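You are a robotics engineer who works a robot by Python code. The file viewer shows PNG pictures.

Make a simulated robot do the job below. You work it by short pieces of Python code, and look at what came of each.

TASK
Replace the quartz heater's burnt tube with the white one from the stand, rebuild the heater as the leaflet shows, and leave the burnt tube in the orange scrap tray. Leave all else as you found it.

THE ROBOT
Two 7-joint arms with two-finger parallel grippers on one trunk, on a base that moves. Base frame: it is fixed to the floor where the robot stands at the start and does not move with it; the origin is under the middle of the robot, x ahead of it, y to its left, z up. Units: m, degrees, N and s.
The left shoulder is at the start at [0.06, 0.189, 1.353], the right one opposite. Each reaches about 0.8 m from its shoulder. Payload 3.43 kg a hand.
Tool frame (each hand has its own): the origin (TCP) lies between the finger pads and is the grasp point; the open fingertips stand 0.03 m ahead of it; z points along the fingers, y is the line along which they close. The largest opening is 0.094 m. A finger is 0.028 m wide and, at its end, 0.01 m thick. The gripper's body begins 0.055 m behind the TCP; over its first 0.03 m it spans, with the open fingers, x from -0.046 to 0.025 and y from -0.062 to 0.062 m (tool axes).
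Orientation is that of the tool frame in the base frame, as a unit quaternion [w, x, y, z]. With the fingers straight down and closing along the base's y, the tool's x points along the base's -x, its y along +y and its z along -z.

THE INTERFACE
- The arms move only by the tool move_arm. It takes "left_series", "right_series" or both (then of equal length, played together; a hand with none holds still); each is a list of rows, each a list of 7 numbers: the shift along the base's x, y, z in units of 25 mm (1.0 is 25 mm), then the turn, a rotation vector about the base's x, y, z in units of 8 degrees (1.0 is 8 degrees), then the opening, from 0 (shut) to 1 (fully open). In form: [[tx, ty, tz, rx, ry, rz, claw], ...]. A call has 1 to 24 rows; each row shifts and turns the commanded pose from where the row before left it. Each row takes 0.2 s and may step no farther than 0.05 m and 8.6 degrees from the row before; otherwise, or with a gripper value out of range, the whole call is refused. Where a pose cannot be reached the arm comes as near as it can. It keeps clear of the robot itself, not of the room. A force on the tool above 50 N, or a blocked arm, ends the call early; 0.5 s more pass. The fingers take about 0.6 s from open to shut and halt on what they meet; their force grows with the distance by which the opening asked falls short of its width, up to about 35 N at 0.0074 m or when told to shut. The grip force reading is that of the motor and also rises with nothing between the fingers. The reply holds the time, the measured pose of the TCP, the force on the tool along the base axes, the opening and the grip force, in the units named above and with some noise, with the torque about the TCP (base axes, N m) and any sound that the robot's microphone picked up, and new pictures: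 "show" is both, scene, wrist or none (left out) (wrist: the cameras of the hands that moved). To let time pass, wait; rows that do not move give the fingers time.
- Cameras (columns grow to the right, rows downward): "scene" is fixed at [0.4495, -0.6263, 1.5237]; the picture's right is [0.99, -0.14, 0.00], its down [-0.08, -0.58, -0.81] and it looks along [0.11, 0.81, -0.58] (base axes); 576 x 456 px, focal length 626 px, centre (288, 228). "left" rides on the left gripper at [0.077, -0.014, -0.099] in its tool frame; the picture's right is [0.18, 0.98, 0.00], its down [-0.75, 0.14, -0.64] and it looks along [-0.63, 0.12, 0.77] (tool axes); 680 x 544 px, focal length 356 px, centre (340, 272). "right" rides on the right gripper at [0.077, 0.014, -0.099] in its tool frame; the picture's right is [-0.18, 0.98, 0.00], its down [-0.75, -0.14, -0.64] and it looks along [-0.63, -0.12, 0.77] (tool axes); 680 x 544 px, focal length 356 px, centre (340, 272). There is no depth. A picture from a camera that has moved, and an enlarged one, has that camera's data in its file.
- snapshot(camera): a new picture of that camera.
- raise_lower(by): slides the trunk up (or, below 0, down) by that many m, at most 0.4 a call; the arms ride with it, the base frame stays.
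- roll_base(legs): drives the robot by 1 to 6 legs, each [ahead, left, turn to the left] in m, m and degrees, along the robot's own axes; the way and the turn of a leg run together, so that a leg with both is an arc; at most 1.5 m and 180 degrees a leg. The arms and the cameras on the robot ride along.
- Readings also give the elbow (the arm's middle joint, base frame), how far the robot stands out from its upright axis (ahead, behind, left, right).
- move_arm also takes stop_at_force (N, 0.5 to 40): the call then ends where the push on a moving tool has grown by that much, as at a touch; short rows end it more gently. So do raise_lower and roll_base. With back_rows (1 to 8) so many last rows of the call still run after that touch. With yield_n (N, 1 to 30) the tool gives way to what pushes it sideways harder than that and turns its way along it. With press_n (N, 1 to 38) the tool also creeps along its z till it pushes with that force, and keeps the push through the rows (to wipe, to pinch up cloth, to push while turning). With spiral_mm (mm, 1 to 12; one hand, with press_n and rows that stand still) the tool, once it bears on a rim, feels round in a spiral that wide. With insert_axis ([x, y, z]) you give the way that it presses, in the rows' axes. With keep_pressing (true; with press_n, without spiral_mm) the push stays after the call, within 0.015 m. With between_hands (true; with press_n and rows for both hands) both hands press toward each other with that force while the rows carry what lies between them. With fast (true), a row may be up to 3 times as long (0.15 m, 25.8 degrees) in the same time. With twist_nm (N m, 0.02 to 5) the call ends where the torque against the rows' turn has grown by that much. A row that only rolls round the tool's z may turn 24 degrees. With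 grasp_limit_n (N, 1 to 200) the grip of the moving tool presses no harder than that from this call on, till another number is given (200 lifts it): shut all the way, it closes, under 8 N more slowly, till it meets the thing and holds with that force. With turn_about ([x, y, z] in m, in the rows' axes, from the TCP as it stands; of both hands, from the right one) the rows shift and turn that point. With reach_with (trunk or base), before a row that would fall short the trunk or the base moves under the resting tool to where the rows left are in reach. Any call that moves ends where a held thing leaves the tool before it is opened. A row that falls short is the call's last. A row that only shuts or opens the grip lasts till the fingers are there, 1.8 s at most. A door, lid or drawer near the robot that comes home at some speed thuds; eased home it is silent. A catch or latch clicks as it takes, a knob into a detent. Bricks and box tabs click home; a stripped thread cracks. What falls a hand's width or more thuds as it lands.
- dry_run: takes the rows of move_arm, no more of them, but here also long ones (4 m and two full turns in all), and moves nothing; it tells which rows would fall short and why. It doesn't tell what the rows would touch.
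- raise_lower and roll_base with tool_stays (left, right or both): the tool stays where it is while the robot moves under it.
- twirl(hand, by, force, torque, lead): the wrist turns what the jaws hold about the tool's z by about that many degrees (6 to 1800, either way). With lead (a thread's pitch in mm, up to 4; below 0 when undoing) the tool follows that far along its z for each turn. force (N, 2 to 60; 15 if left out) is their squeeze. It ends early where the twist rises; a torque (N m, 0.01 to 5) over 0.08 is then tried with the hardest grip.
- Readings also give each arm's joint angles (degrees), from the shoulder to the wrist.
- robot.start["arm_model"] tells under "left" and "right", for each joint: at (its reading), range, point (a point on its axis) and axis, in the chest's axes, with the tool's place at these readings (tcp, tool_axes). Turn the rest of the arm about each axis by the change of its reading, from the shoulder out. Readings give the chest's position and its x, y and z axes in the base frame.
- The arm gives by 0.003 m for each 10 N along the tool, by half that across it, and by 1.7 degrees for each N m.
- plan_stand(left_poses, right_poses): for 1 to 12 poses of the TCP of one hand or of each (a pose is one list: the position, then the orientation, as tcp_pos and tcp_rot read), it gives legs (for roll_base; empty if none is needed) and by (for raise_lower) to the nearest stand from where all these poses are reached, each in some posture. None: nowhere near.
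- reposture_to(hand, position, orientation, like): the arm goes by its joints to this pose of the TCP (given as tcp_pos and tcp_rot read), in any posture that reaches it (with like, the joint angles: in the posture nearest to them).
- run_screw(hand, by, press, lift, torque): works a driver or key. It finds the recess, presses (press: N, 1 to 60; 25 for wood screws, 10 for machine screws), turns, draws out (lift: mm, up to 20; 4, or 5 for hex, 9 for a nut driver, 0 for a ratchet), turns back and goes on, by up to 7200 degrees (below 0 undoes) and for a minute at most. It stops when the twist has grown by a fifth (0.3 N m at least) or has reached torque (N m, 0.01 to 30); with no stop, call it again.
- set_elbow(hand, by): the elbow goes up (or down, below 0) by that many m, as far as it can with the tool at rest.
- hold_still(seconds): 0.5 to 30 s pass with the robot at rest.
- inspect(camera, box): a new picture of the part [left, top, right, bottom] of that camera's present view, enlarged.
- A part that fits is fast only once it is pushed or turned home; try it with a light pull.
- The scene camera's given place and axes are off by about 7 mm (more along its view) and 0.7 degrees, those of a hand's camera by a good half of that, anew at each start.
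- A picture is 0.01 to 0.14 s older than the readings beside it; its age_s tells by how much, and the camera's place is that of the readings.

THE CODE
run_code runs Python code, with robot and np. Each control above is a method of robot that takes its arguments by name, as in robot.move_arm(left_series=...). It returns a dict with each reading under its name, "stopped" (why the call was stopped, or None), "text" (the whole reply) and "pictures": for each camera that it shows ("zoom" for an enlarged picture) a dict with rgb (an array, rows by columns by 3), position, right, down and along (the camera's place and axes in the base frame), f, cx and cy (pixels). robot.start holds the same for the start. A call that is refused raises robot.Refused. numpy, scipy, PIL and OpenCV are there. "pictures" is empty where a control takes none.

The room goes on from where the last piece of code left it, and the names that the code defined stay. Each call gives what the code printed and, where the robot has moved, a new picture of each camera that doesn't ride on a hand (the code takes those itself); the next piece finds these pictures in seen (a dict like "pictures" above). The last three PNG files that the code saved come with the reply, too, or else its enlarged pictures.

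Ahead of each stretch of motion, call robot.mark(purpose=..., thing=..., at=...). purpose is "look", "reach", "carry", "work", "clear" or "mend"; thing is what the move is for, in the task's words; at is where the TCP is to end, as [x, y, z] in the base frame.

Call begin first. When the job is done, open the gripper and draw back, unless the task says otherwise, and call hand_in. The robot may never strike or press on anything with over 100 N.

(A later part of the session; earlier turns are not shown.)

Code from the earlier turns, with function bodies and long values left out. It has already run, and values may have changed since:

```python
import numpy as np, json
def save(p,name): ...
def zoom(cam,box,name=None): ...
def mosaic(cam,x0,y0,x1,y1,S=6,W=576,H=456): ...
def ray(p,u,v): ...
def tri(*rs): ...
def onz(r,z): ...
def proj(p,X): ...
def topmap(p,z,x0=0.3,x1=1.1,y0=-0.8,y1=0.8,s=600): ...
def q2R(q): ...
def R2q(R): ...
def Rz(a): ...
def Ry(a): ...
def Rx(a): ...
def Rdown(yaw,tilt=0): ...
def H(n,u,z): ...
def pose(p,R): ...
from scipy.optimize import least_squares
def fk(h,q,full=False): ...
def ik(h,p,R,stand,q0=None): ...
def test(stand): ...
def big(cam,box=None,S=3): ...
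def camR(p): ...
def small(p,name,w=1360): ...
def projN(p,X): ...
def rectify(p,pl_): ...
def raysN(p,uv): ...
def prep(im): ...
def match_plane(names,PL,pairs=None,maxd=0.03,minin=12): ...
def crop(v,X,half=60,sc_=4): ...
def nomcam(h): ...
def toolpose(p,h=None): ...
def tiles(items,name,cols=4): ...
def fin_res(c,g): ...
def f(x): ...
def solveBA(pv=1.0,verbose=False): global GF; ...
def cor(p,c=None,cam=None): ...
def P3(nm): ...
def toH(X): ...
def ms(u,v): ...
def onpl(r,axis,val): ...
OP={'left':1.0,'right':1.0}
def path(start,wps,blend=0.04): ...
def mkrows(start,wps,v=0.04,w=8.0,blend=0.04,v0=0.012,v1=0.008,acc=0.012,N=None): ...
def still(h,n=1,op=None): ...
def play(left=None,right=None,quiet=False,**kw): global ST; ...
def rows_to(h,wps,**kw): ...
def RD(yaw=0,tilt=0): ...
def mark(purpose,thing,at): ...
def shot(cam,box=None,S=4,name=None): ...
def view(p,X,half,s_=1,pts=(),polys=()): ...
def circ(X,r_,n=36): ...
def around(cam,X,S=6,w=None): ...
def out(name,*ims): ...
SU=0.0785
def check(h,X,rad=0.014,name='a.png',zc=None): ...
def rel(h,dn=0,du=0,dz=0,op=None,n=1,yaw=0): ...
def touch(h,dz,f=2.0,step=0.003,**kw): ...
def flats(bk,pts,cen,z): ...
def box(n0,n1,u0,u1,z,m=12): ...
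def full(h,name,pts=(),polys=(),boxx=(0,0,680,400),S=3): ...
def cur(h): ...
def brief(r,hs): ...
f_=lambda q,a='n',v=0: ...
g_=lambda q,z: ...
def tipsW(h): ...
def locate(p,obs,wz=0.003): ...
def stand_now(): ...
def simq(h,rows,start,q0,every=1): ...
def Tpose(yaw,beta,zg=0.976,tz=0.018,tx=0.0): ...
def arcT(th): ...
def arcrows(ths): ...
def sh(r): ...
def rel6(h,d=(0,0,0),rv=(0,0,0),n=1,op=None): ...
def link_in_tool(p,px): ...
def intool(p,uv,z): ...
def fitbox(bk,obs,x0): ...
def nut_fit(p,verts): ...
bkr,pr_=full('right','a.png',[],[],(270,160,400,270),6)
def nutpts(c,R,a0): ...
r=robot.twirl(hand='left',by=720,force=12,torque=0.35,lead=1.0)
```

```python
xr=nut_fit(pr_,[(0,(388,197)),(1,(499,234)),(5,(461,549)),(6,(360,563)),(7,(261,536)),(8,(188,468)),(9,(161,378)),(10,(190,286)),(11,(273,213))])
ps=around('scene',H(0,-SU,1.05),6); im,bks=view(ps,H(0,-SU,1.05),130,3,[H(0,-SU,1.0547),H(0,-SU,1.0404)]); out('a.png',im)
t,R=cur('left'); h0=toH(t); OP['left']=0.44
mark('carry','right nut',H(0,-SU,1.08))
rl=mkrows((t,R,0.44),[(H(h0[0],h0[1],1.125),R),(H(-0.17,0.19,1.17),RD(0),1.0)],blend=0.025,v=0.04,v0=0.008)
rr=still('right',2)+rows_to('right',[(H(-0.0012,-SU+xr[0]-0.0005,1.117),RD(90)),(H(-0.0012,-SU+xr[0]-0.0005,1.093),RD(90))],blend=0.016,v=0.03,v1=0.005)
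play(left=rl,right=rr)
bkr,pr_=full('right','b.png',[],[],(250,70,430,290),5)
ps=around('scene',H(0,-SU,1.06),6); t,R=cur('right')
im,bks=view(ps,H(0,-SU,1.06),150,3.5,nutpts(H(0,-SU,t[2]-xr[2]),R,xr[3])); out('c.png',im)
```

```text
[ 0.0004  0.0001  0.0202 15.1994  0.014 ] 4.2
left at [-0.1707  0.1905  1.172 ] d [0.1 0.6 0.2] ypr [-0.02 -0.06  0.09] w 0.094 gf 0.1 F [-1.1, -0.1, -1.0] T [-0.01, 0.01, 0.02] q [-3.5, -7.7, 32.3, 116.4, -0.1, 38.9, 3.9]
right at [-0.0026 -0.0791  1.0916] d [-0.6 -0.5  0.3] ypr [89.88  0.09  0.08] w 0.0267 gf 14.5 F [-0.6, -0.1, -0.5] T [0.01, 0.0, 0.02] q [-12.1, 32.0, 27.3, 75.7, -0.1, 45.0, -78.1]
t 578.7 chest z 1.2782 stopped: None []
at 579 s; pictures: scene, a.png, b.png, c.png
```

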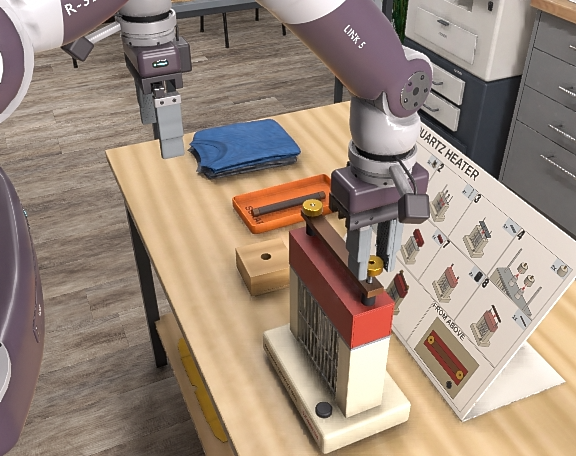

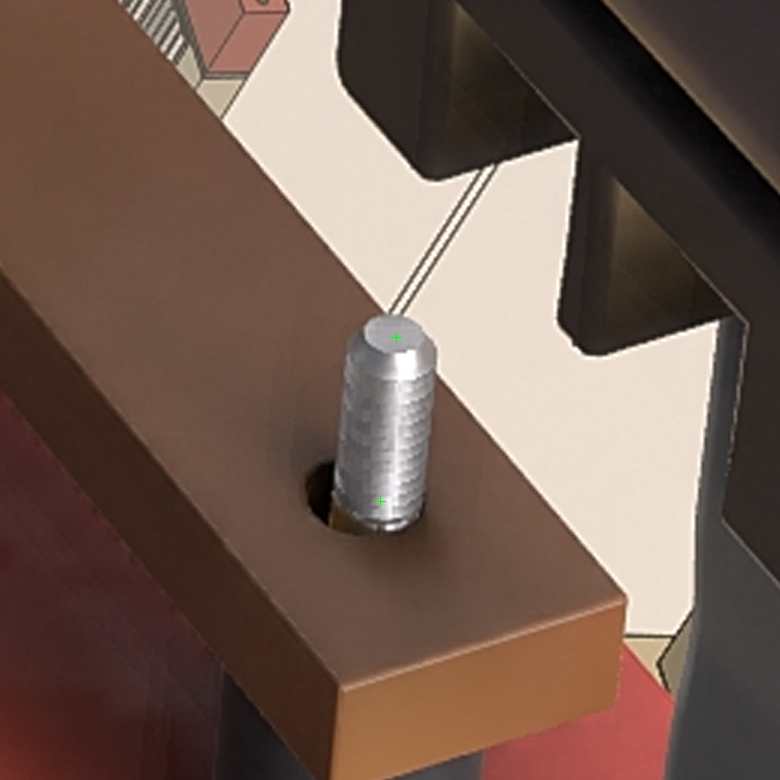

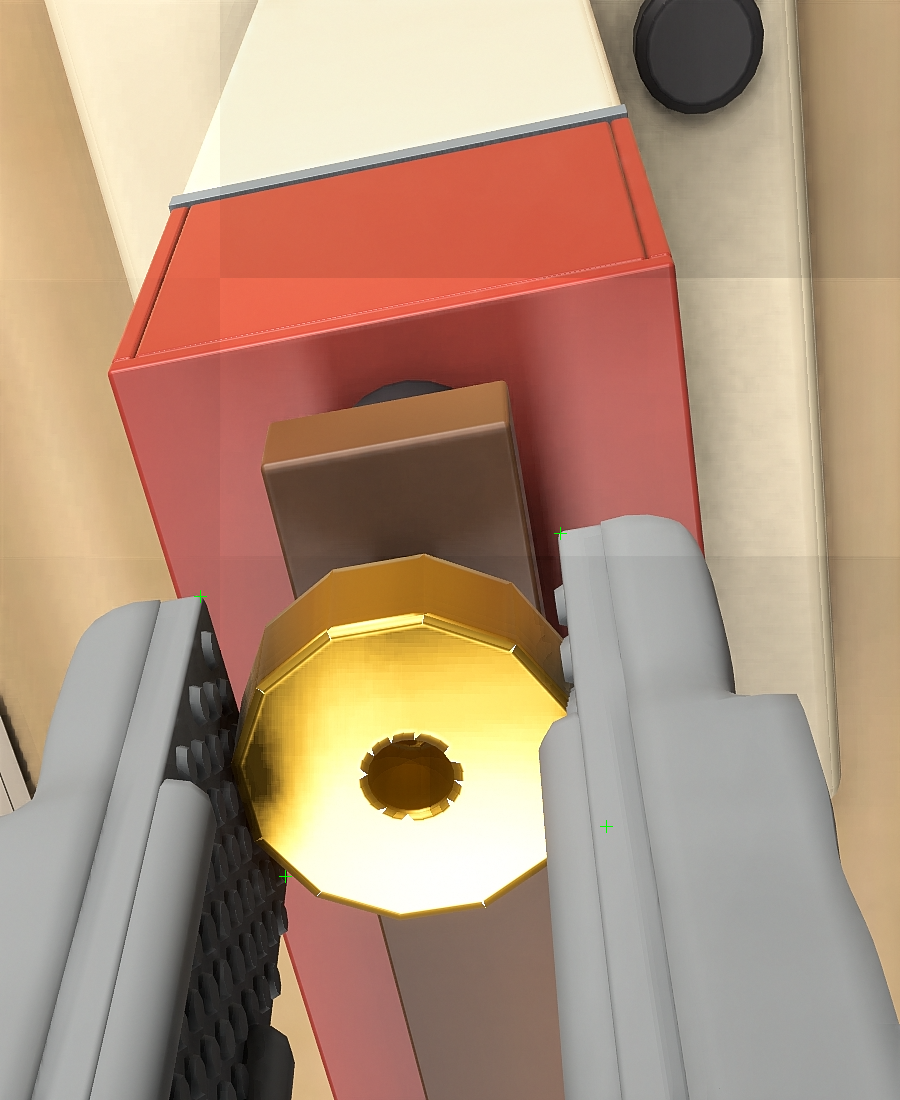

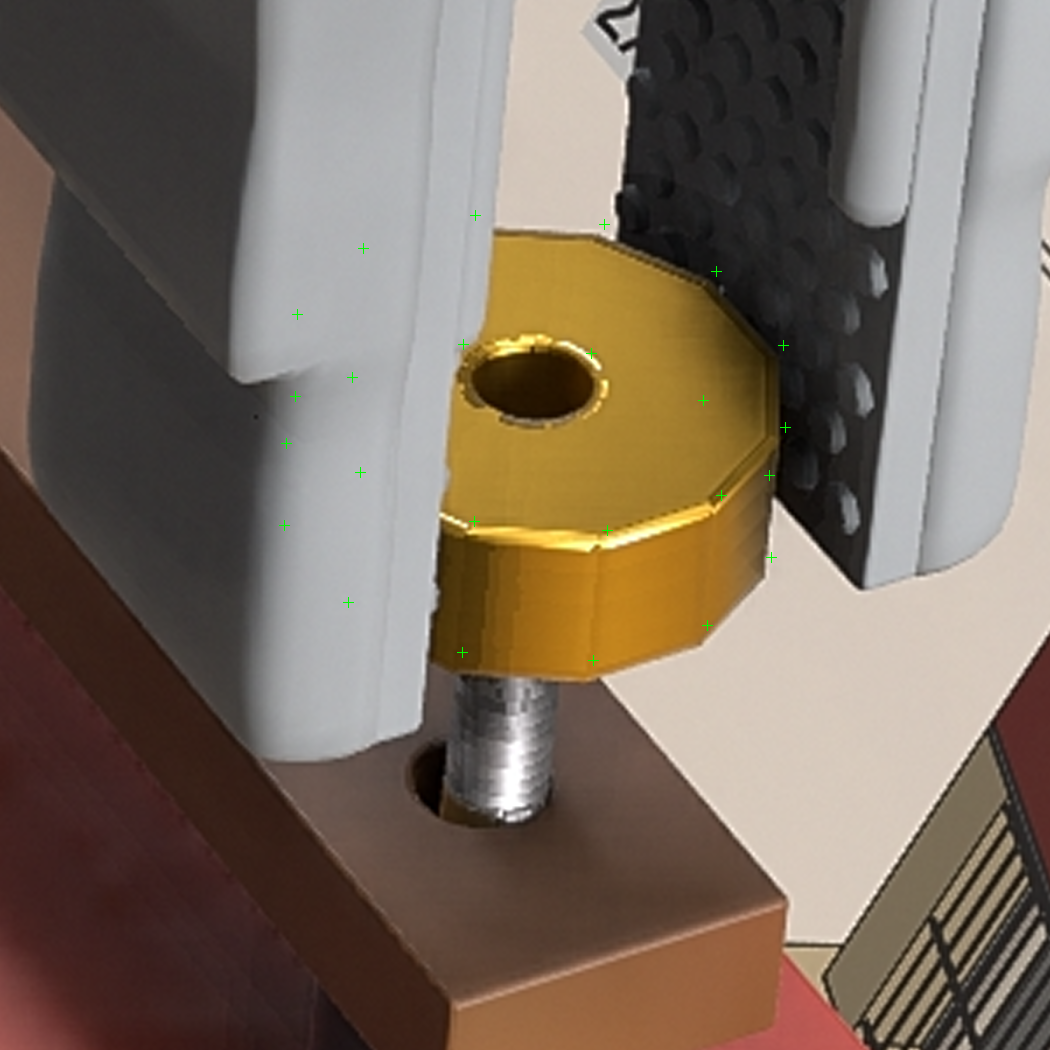

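```python
print(OP)
print(toH(np.array(cur('right')[0])))
check('right',H(0,-SU,1.058))
```

```text
{'left': 1.0, 'right': 0.0}
[-0.0026 -0.0791  1.0916]
axis at [-0.0032 -0.0797  1.058 ]
at 579 s; pictures: a.png
```

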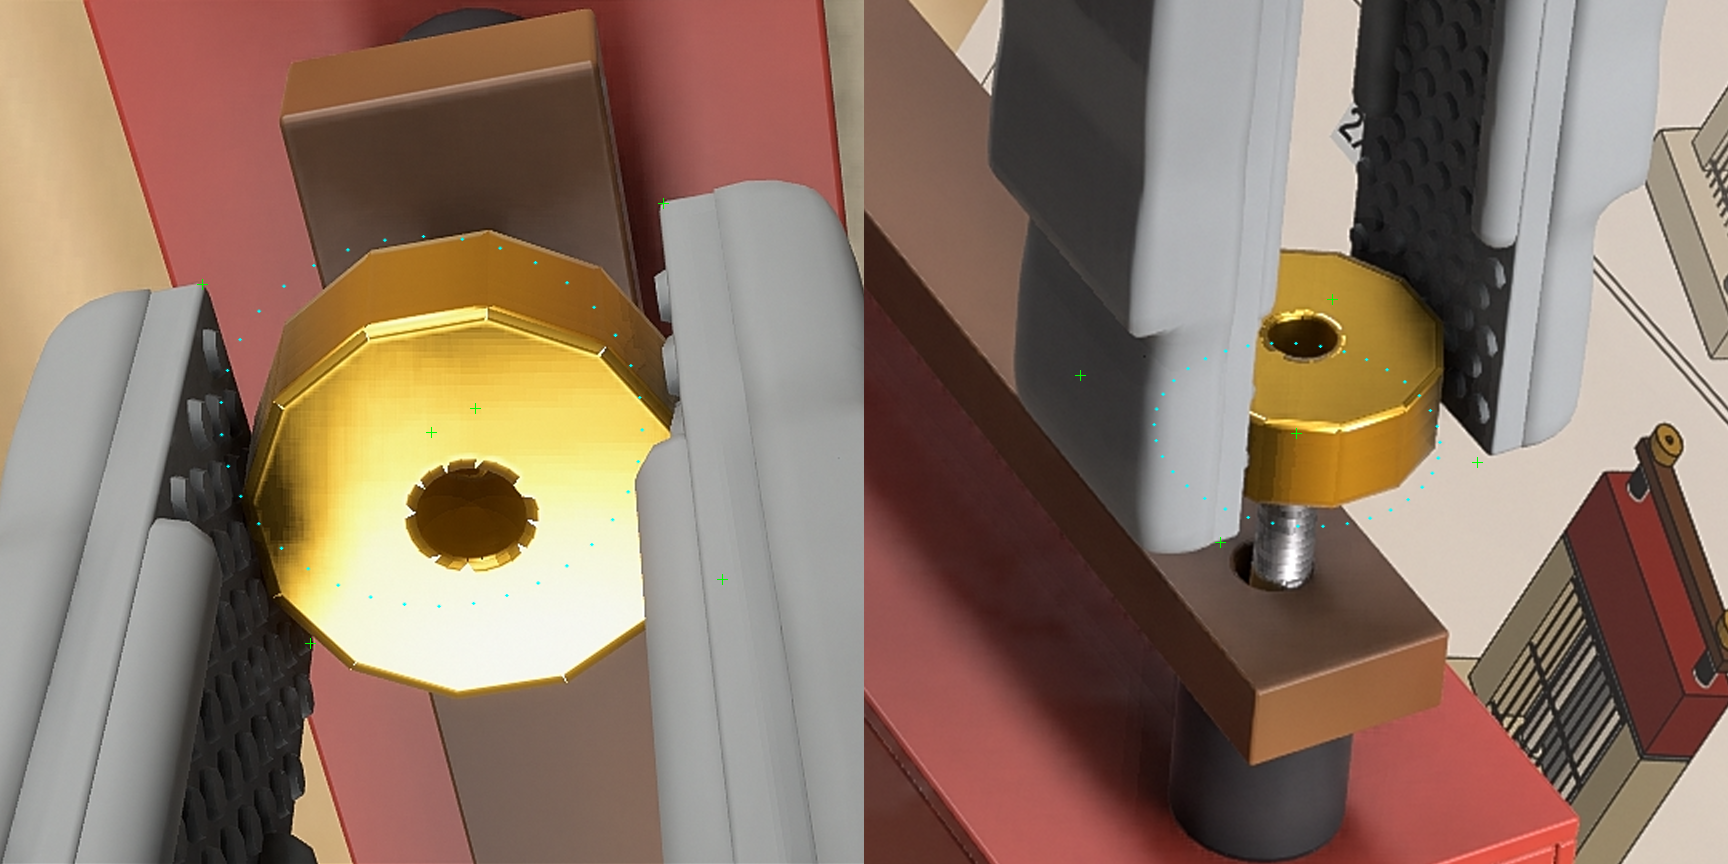

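```python
ps=around('scene',H(0,-SU,1.056),6)
im,bkS=view(ps,H(0,-SU,1.056),200,4,[H(0,-SU,z) for z in (1.043,1.047,1.0547,1.062,1.069)])
out('a.png',im)
```

```text
at 579 s; pictures: a.png
```

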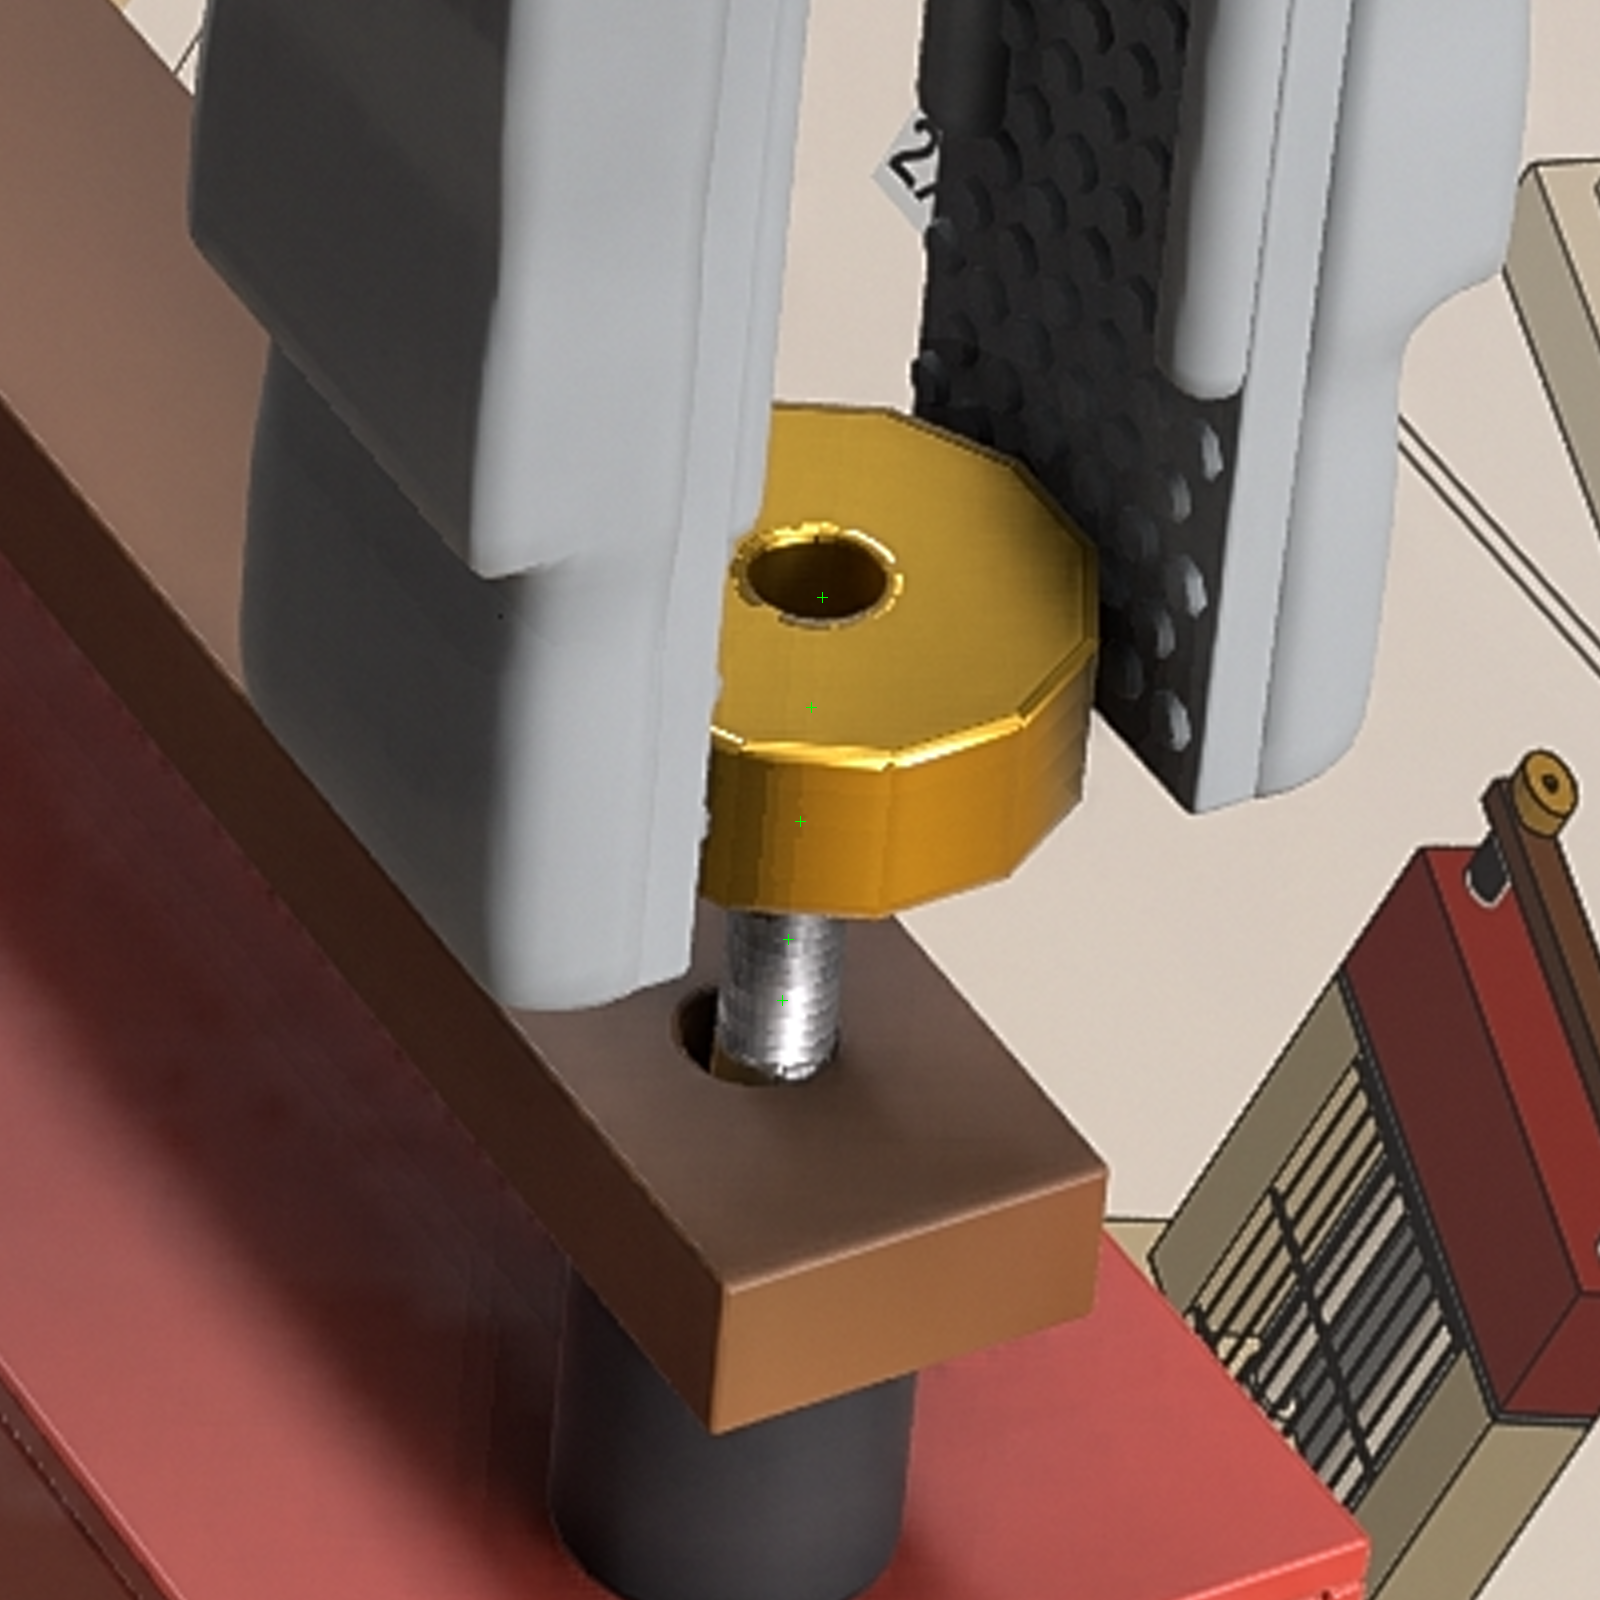

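```python
mark('carry','right nut',H(-0.002,-SU,1.080))
r=play(right=rel('right',0.0003,0,-0.001,None,1)+rel('right',0,0,-0.015,None,5),stop_at_force=3)
check('right',H(0,-SU,1.060))
```

```text
right at [-0.0017 -0.0795  1.0909] d [ 0.5 -0.6  0. ] ypr [89.81  0.08 -0.02] w 0.0267 gf 14.3 F [0.3, 0.5, -0.7] T [0.02, 0.01, 0.0] q [-12.0, 32.1, 27.3, 75.6, -0.1, 44.9, -78.2]
t 579.9 chest z 1.2782 stopped: stopped in row 3 (right hand): the force on the tool changed by as much as was asked; the commanded pose now lies on the row's line, as far along as the tool got []
axis at [-0.0011 -0.0802  1.06  ]
at 580 s; pictures: scene, a.png
```

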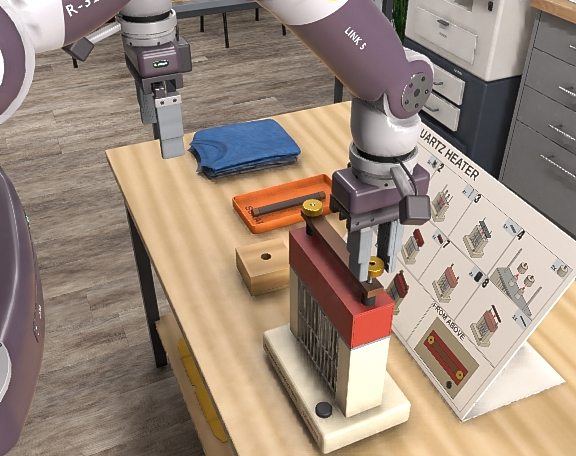

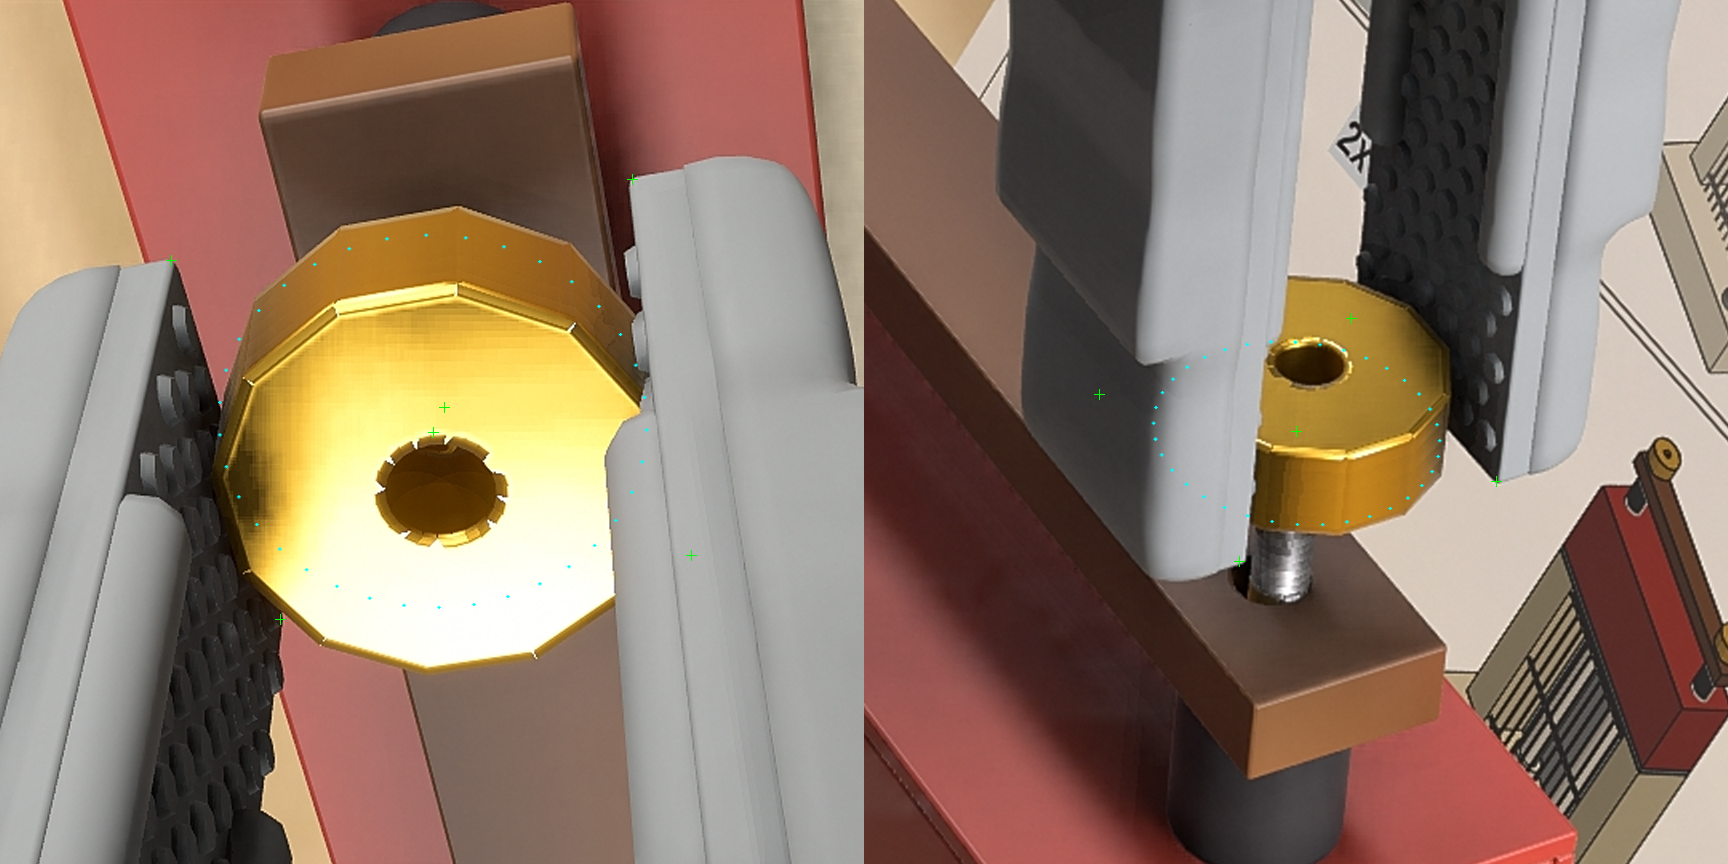

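```python
pts=[H(0,-SU,z) for z in (1.043,1.047,1.0547,1.062,1.069)]
ps=around('scene',H(0,-SU,1.056),6)
im,bkS=view(ps,H(0,-SU,1.056),160,3,pts)
pl=around('left',H(0,-SU,1.056),6)
im2,bkL=view(pl,H(0,-SU,1.056),160,3,pts)
out('a.png',im,im2)
print(toH(np.array(pl['position'])),toH(np.array(ps['position'])))
```

```text
[-0.2474  0.1764  1.271 ] [-0.3158 -0.5457  1.5237]
at 580 s; pictures: a.png
```

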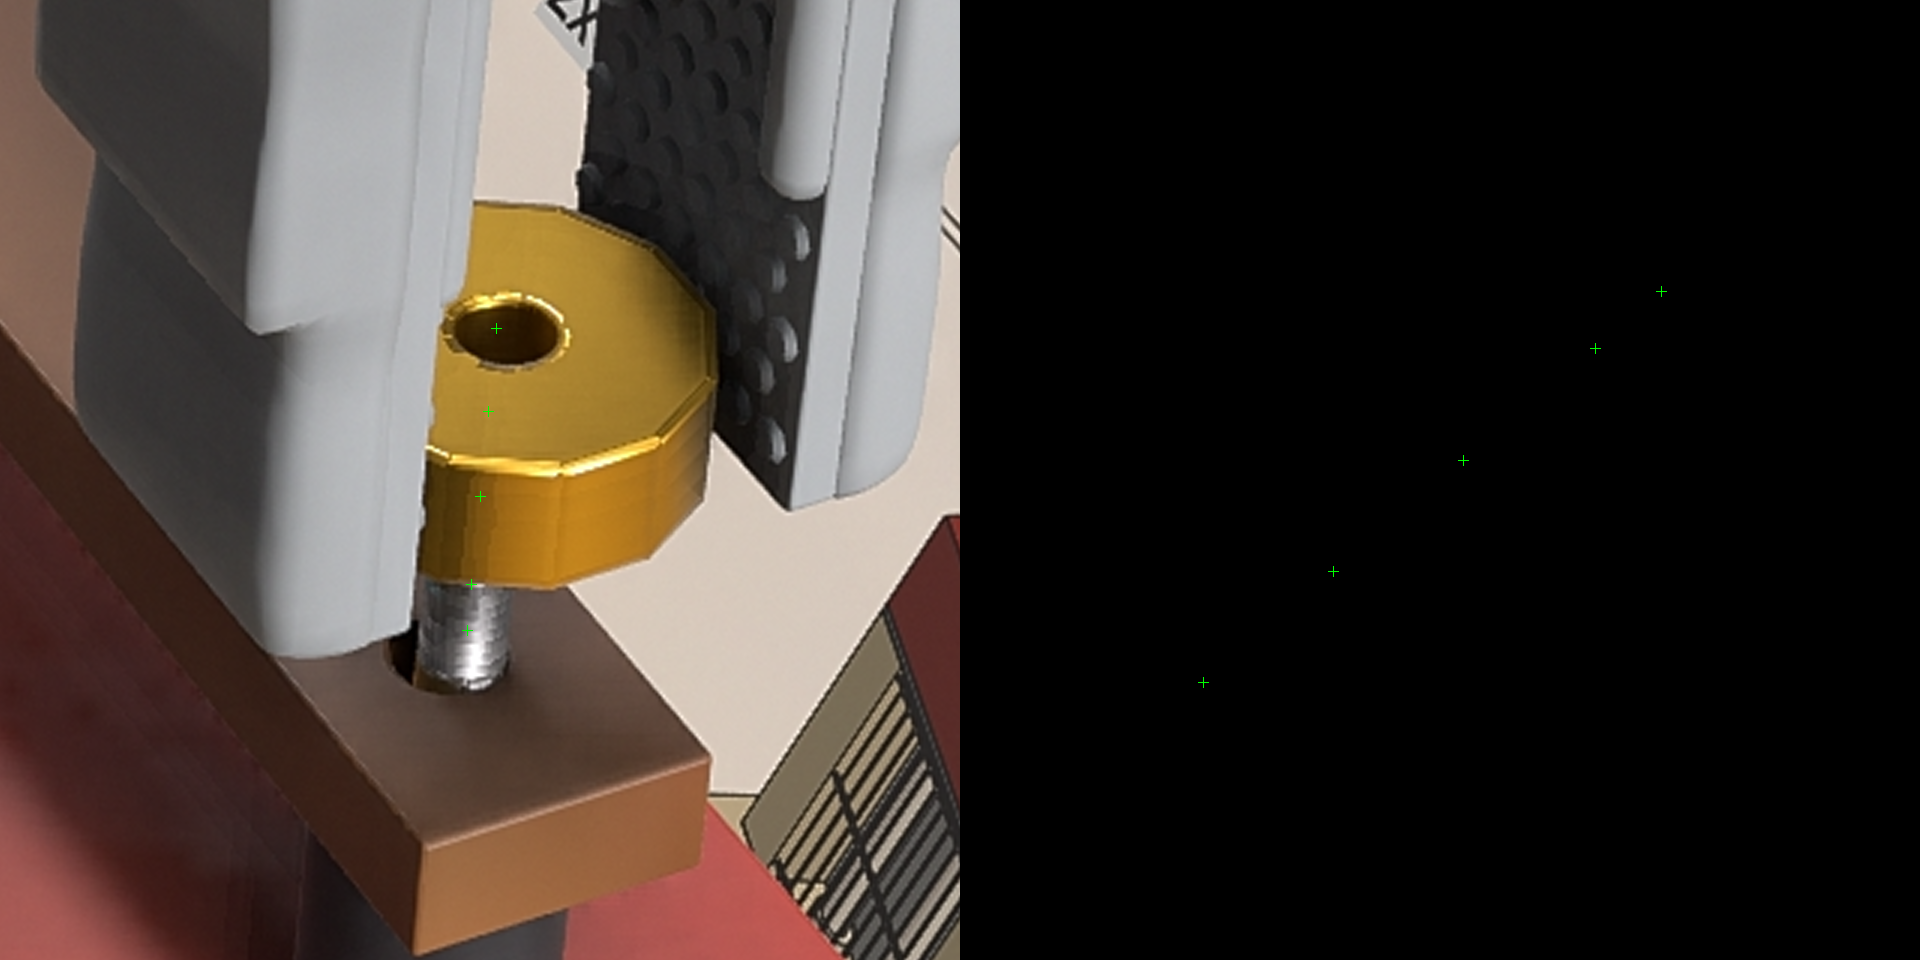

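```python
pr=around('right',H(0,-SU-0.006,1.056),4)
im2,bkR=view(pr,H(0,-SU-0.006,1.056),270,2.6,[])
out('b.png',im2)
im,bkS=view(ps,H(0,-SU-0.004,1.052),175,4,[])
out('a.png',im)
print(xr)
```

```text
[ 0.0004  0.0001  0.0202 15.1994  0.014 ]
at 580 s; pictures: b.png, a.png
```

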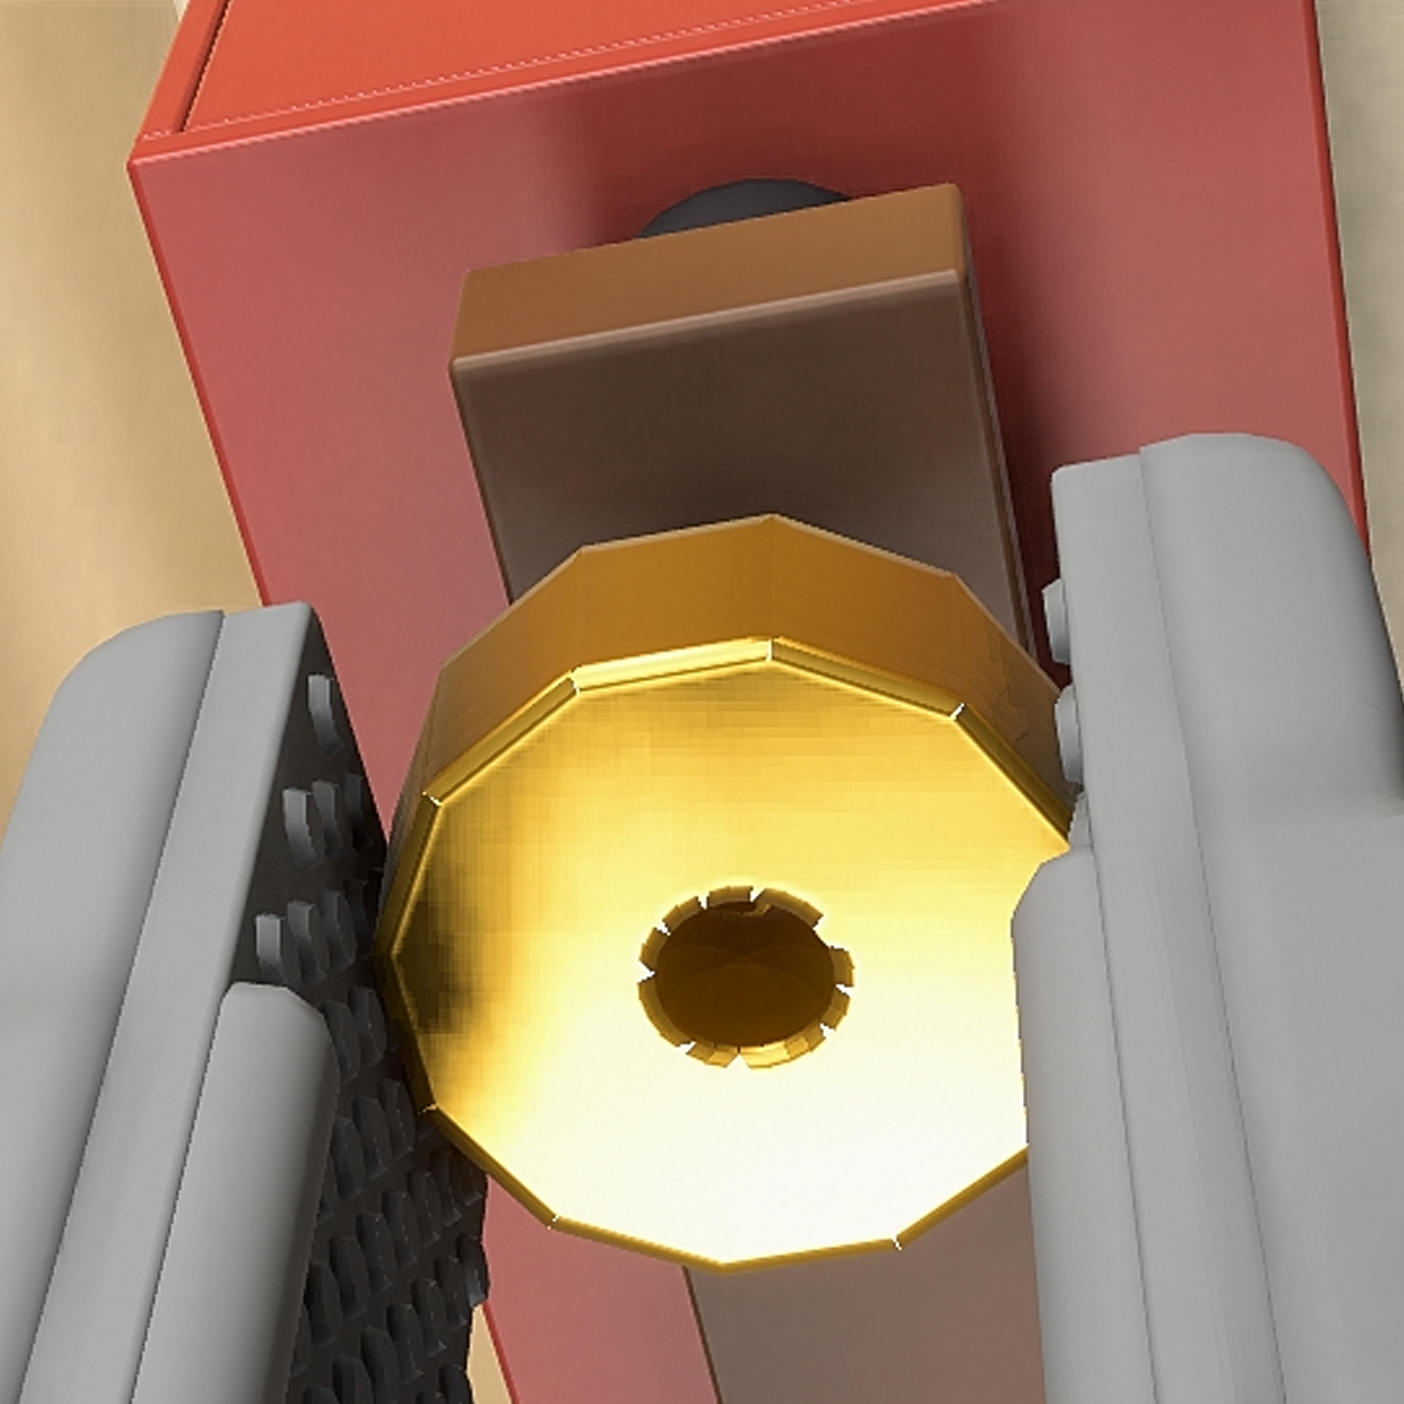

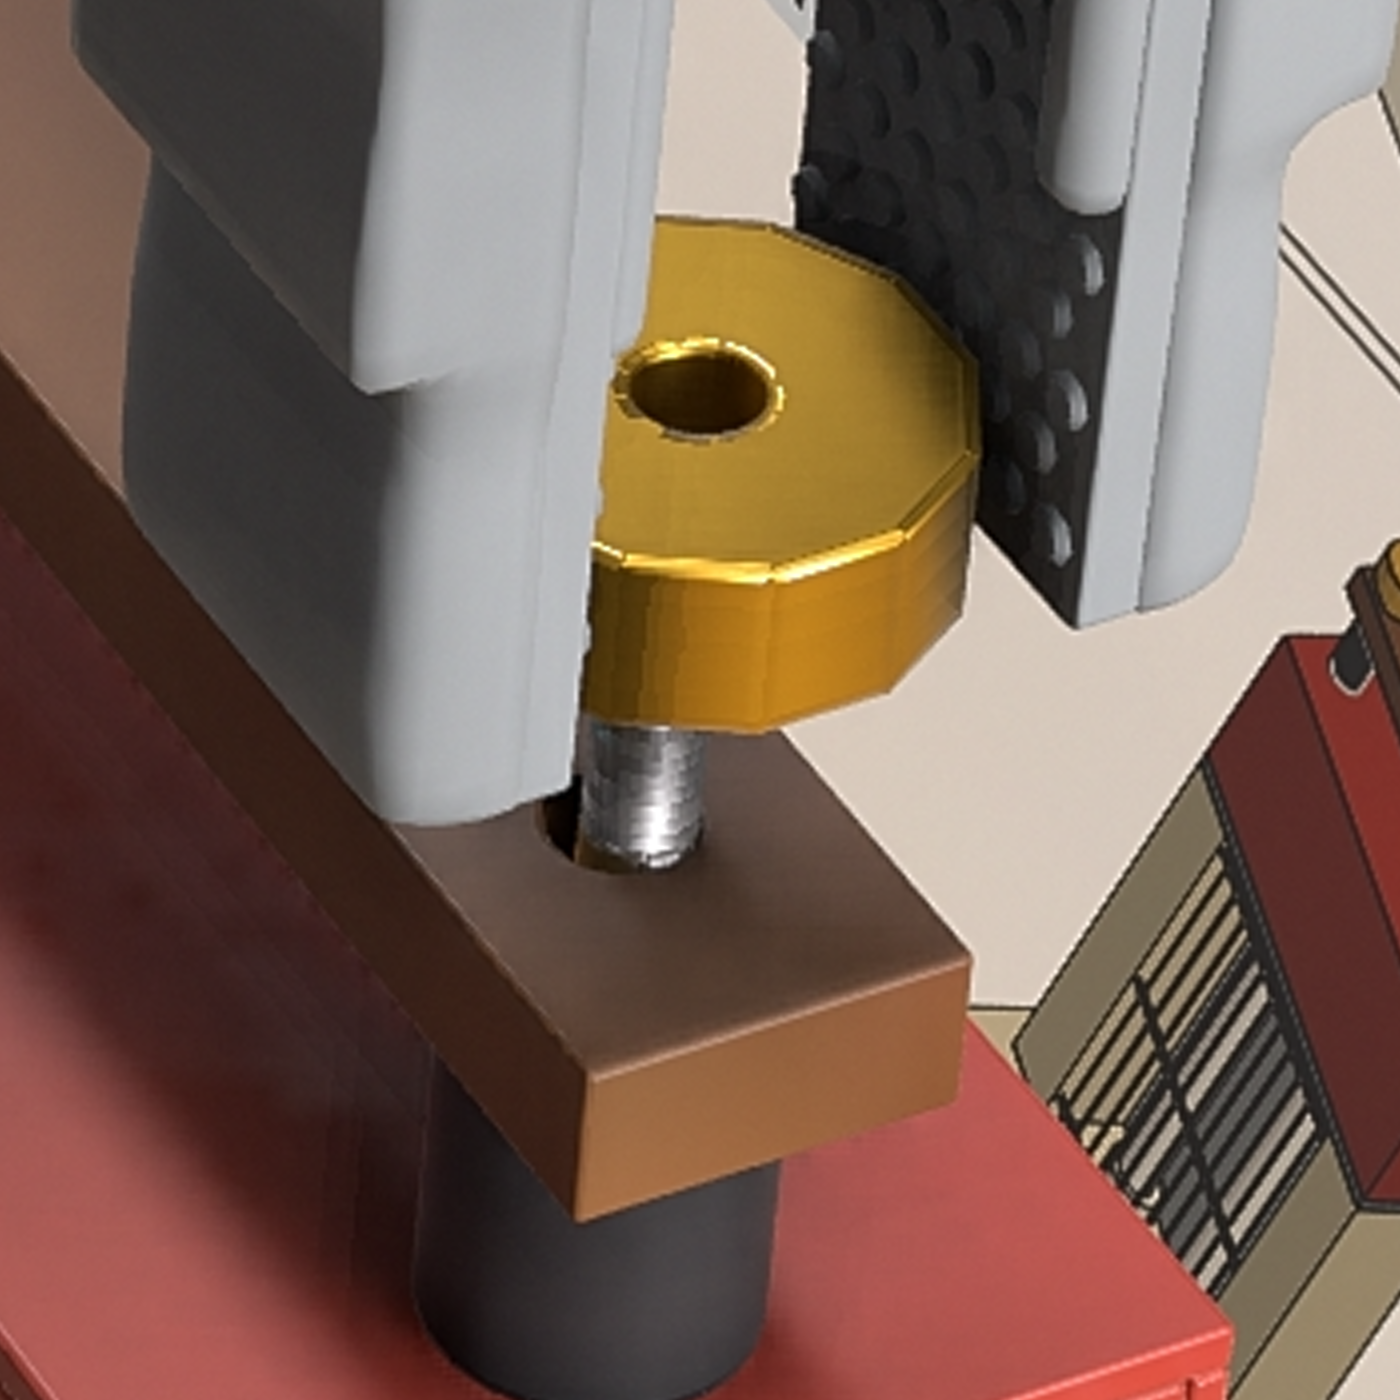

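```python
for zh in (1.040,1.041,1.042):
    FR=onz(bkS(590,1076),zh); BR=onz(bkS(970,957),zh)
    stud=onz(bkS(641,828),zh); hole=onz(bkS(620,822),zh)
    rF=bkR(960,272); rB=bkR(454,364); rN=bkR(746,975); sN=bkS(699,389)
    t,R=toolpose(pr)
    Xn=t+R@np.array(xr[:3])
    dn=(Xn-rN[0])@rN[1]; Xn=rN[0]+dn*rN[1]
    def f(d):
        return np.r_[np.cross(FR-(rF[0]+d),rF[1]),np.cross(BR-(rB[0]+d),rB[1]),np.cross(Xn+d-sN[0],sN[1])]*1000
    s=least_squares(f,np.zeros(3),x_scale=0.001)
    print(zh,'FR',toH(FR),'BR',toH(BR),'stud',toH(stud),'hole',toH(hole))
    print('  d',np.round(toH(t+s.x)-toH(t),4),'res',np.round(s.fun,2),'nut',toH(Xn+s.x), 'tri',toH(tri((rN[0]+s.x,rN[1]),sN)[0]))
for z in (1.067,1.068,1.069,1.070): print(z,toH(onz(sN,z)))
```

```text
1.04 FR [-0.0114 -0.0931  1.04  ] BR [ 0.0101 -0.0932  1.04  ] stud [ 0.0002 -0.0781  1.04  ] hole [-0.0005 -0.0773  1.04  ]
  d [ 0.0011  0.0008 -0.0009] res [-0.07 -0.04 -0.01  0.05 -0.    0.   -0.02 -0.03 -0.04] nut [-0.0002 -0.0799  1.0699] tri [-0.0002 -0.0799  1.0699]
1.041 FR [-0.012 -0.094  1.041] BR [ 0.0094 -0.0942  1.041 ] stud [-0.0005 -0.0791  1.041 ] hole [-0.0012 -0.0782  1.041 ]
  d [ 0.0004 -0.0001 -0.    ] res [-0.08 -0.04 -0.01  0.05 -0.02 -0.01 -0.03 -0.04 -0.05] nut [-0.0008 -0.0807  1.0708] tri [-0.0008 -0.0808  1.0708]
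1.042 FR [-0.0127 -0.0949  1.042 ] BR [ 0.0088 -0.0951  1.042 ] stud [-0.0011 -0.08    1.042 ] hole [-0.0018 -0.0792  1.042 ]
  d [-0.0002 -0.001   0.0009] res [-0.08 -0.03 -0.01  0.05 -0.05 -0.02 -0.03 -0.05 -0.07] nut [-0.0014 -0.0816  1.0716] tri [-0.0014 -0.0817  1.0717]
1.067 [ 0.0018 -0.077   1.067 ]
1.068 [ 0.0011 -0.078   1.068 ]
1.069 [ 0.0004 -0.079   1.069 ]
1.07 [-0.0002 -0.08    1.07  ]
at 580 s; pictures: none, as the robot has not moved
```

```python
mark('carry','right nut',H(-0.002,-SU,1.080))
r=play(right=rel('right',-0.0001,0.0014,0.0002,None,1)+still('right',1,0.0)+rel('right',0,0,-0.003,None,2)+rel('right',0,0,-0.012,None,4),stop_at_force=3)
check('right',H(0,-SU,1.060))
```

```text
right at [-0.0014 -0.0772  1.0807] d [-1.  -1.3  0.9] ypr [89.79  0.02  0.05] w 0.0267 gf 14.9 F [1.6, 0.4, -0.5] T [0.05, 0.03, 0.0] q [-12.2, 33.3, 27.8, 75.2, -0.1, 43.8, -78.1]
t 582.0 chest z 1.2782 stopped: stopped in row 8 (right hand): the force on the tool changed by as much as was asked; the commanded pose now lies on the row's line, as far along as the tool got []
axis at [-0.0024 -0.0785  1.06  ]
at 582 s; pictures: scene, a.png
```

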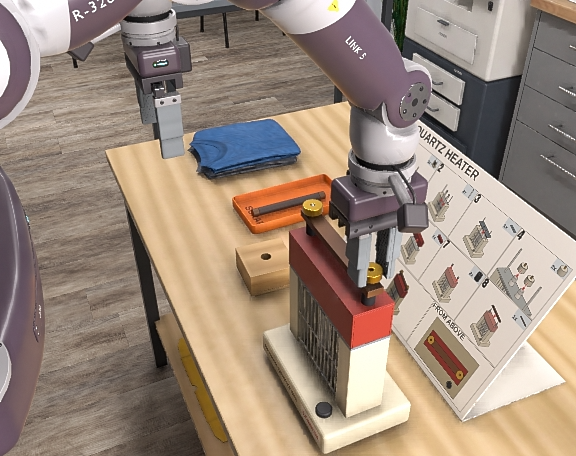

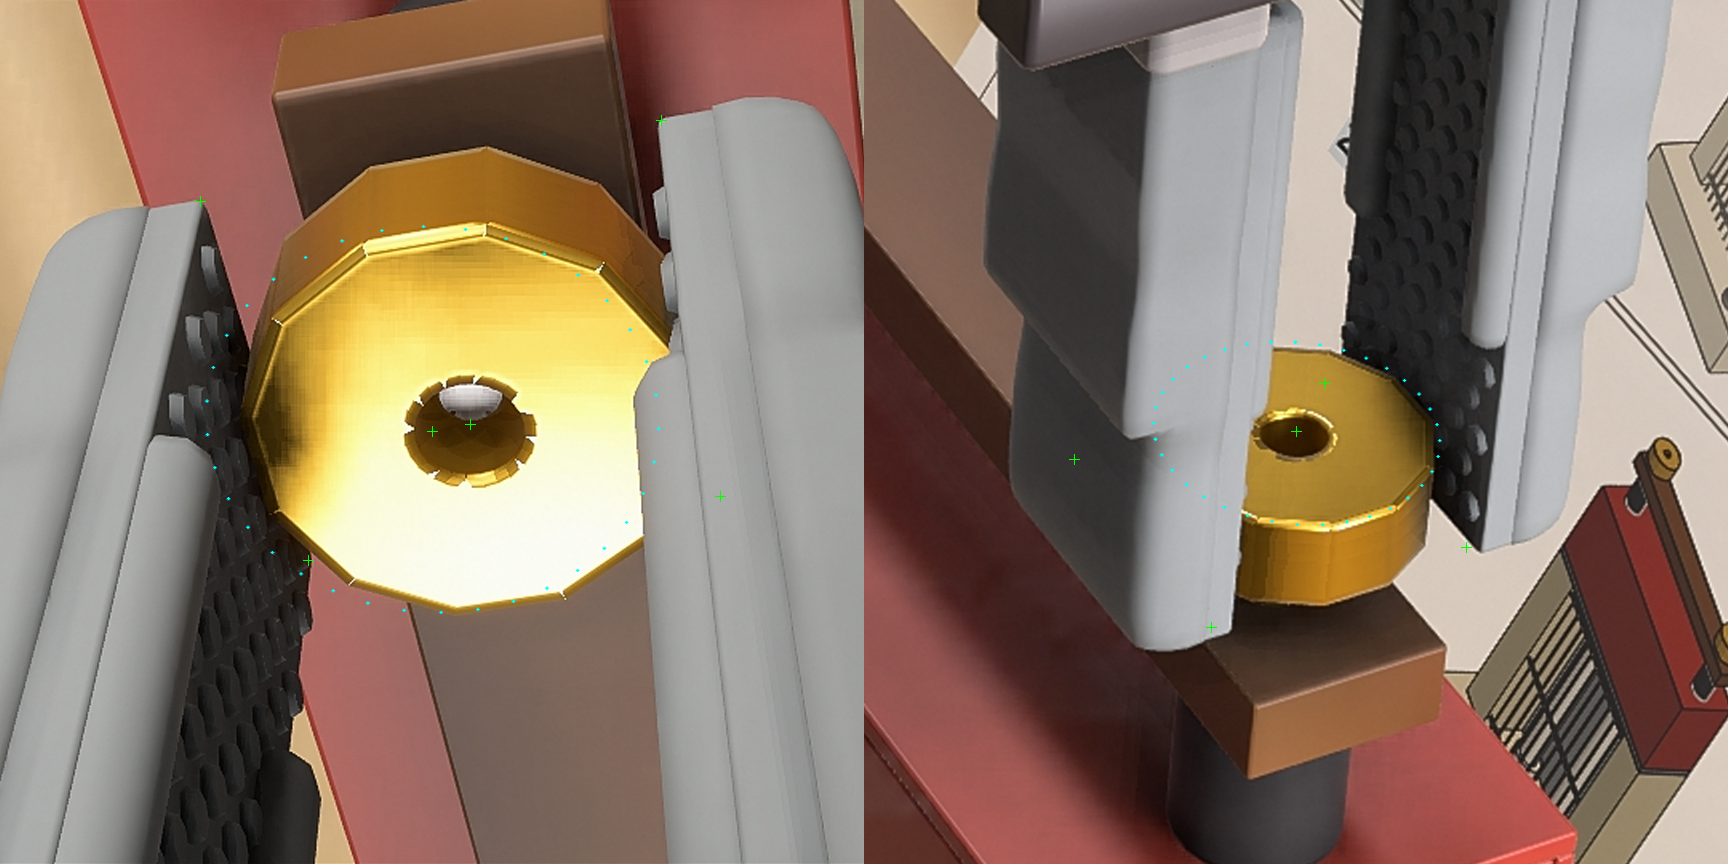

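```python
mark('work','right nut',H(0,-SU,1.076))
r=play(right=rel('right',0.0003,0,-0.0005,None,1),grasp_limit_n=200)
r=robot.twirl(hand='right',by=1800,force=12,torque=0.35,lead=1.0); ST=r; brief(r,['right'])
check('right',H(0,-SU,1.0555))
```

```text
right at [-0.0014 -0.0772  1.0808] d [-1.  -1.3  1. ] ypr [89.78  0.04  0.09] w 0.0262 gf 33.9 F [0.8, -1.9, 1.2] T [0.0, -0.03, 0.02] q [-12.2, 33.4, 27.7, 75.0, -0.1, 43.9, -78.0]
t 582.5 chest z 1.2782 stopped: None []
right at [-0.0015 -0.078   1.078 ] d [-0.6 -0.6  0.5] ypr [-140.85   -0.3    -0.32] w 0.0417 gf 0.1 F [-0.3, 0.5, 0.4] T [-0.01, -0.02, -0.01] q [-12.0, 34.3, 26.6, 75.7, 0.2, 43.7, 152.2]
t 641.2 chest z 1.2782 stopped: None ['fingers rolled: 1130.0', 'strokes: 7']
axis at [-0.0023 -0.0786  1.0555]
at 641 s; pictures: scene, a.png
```

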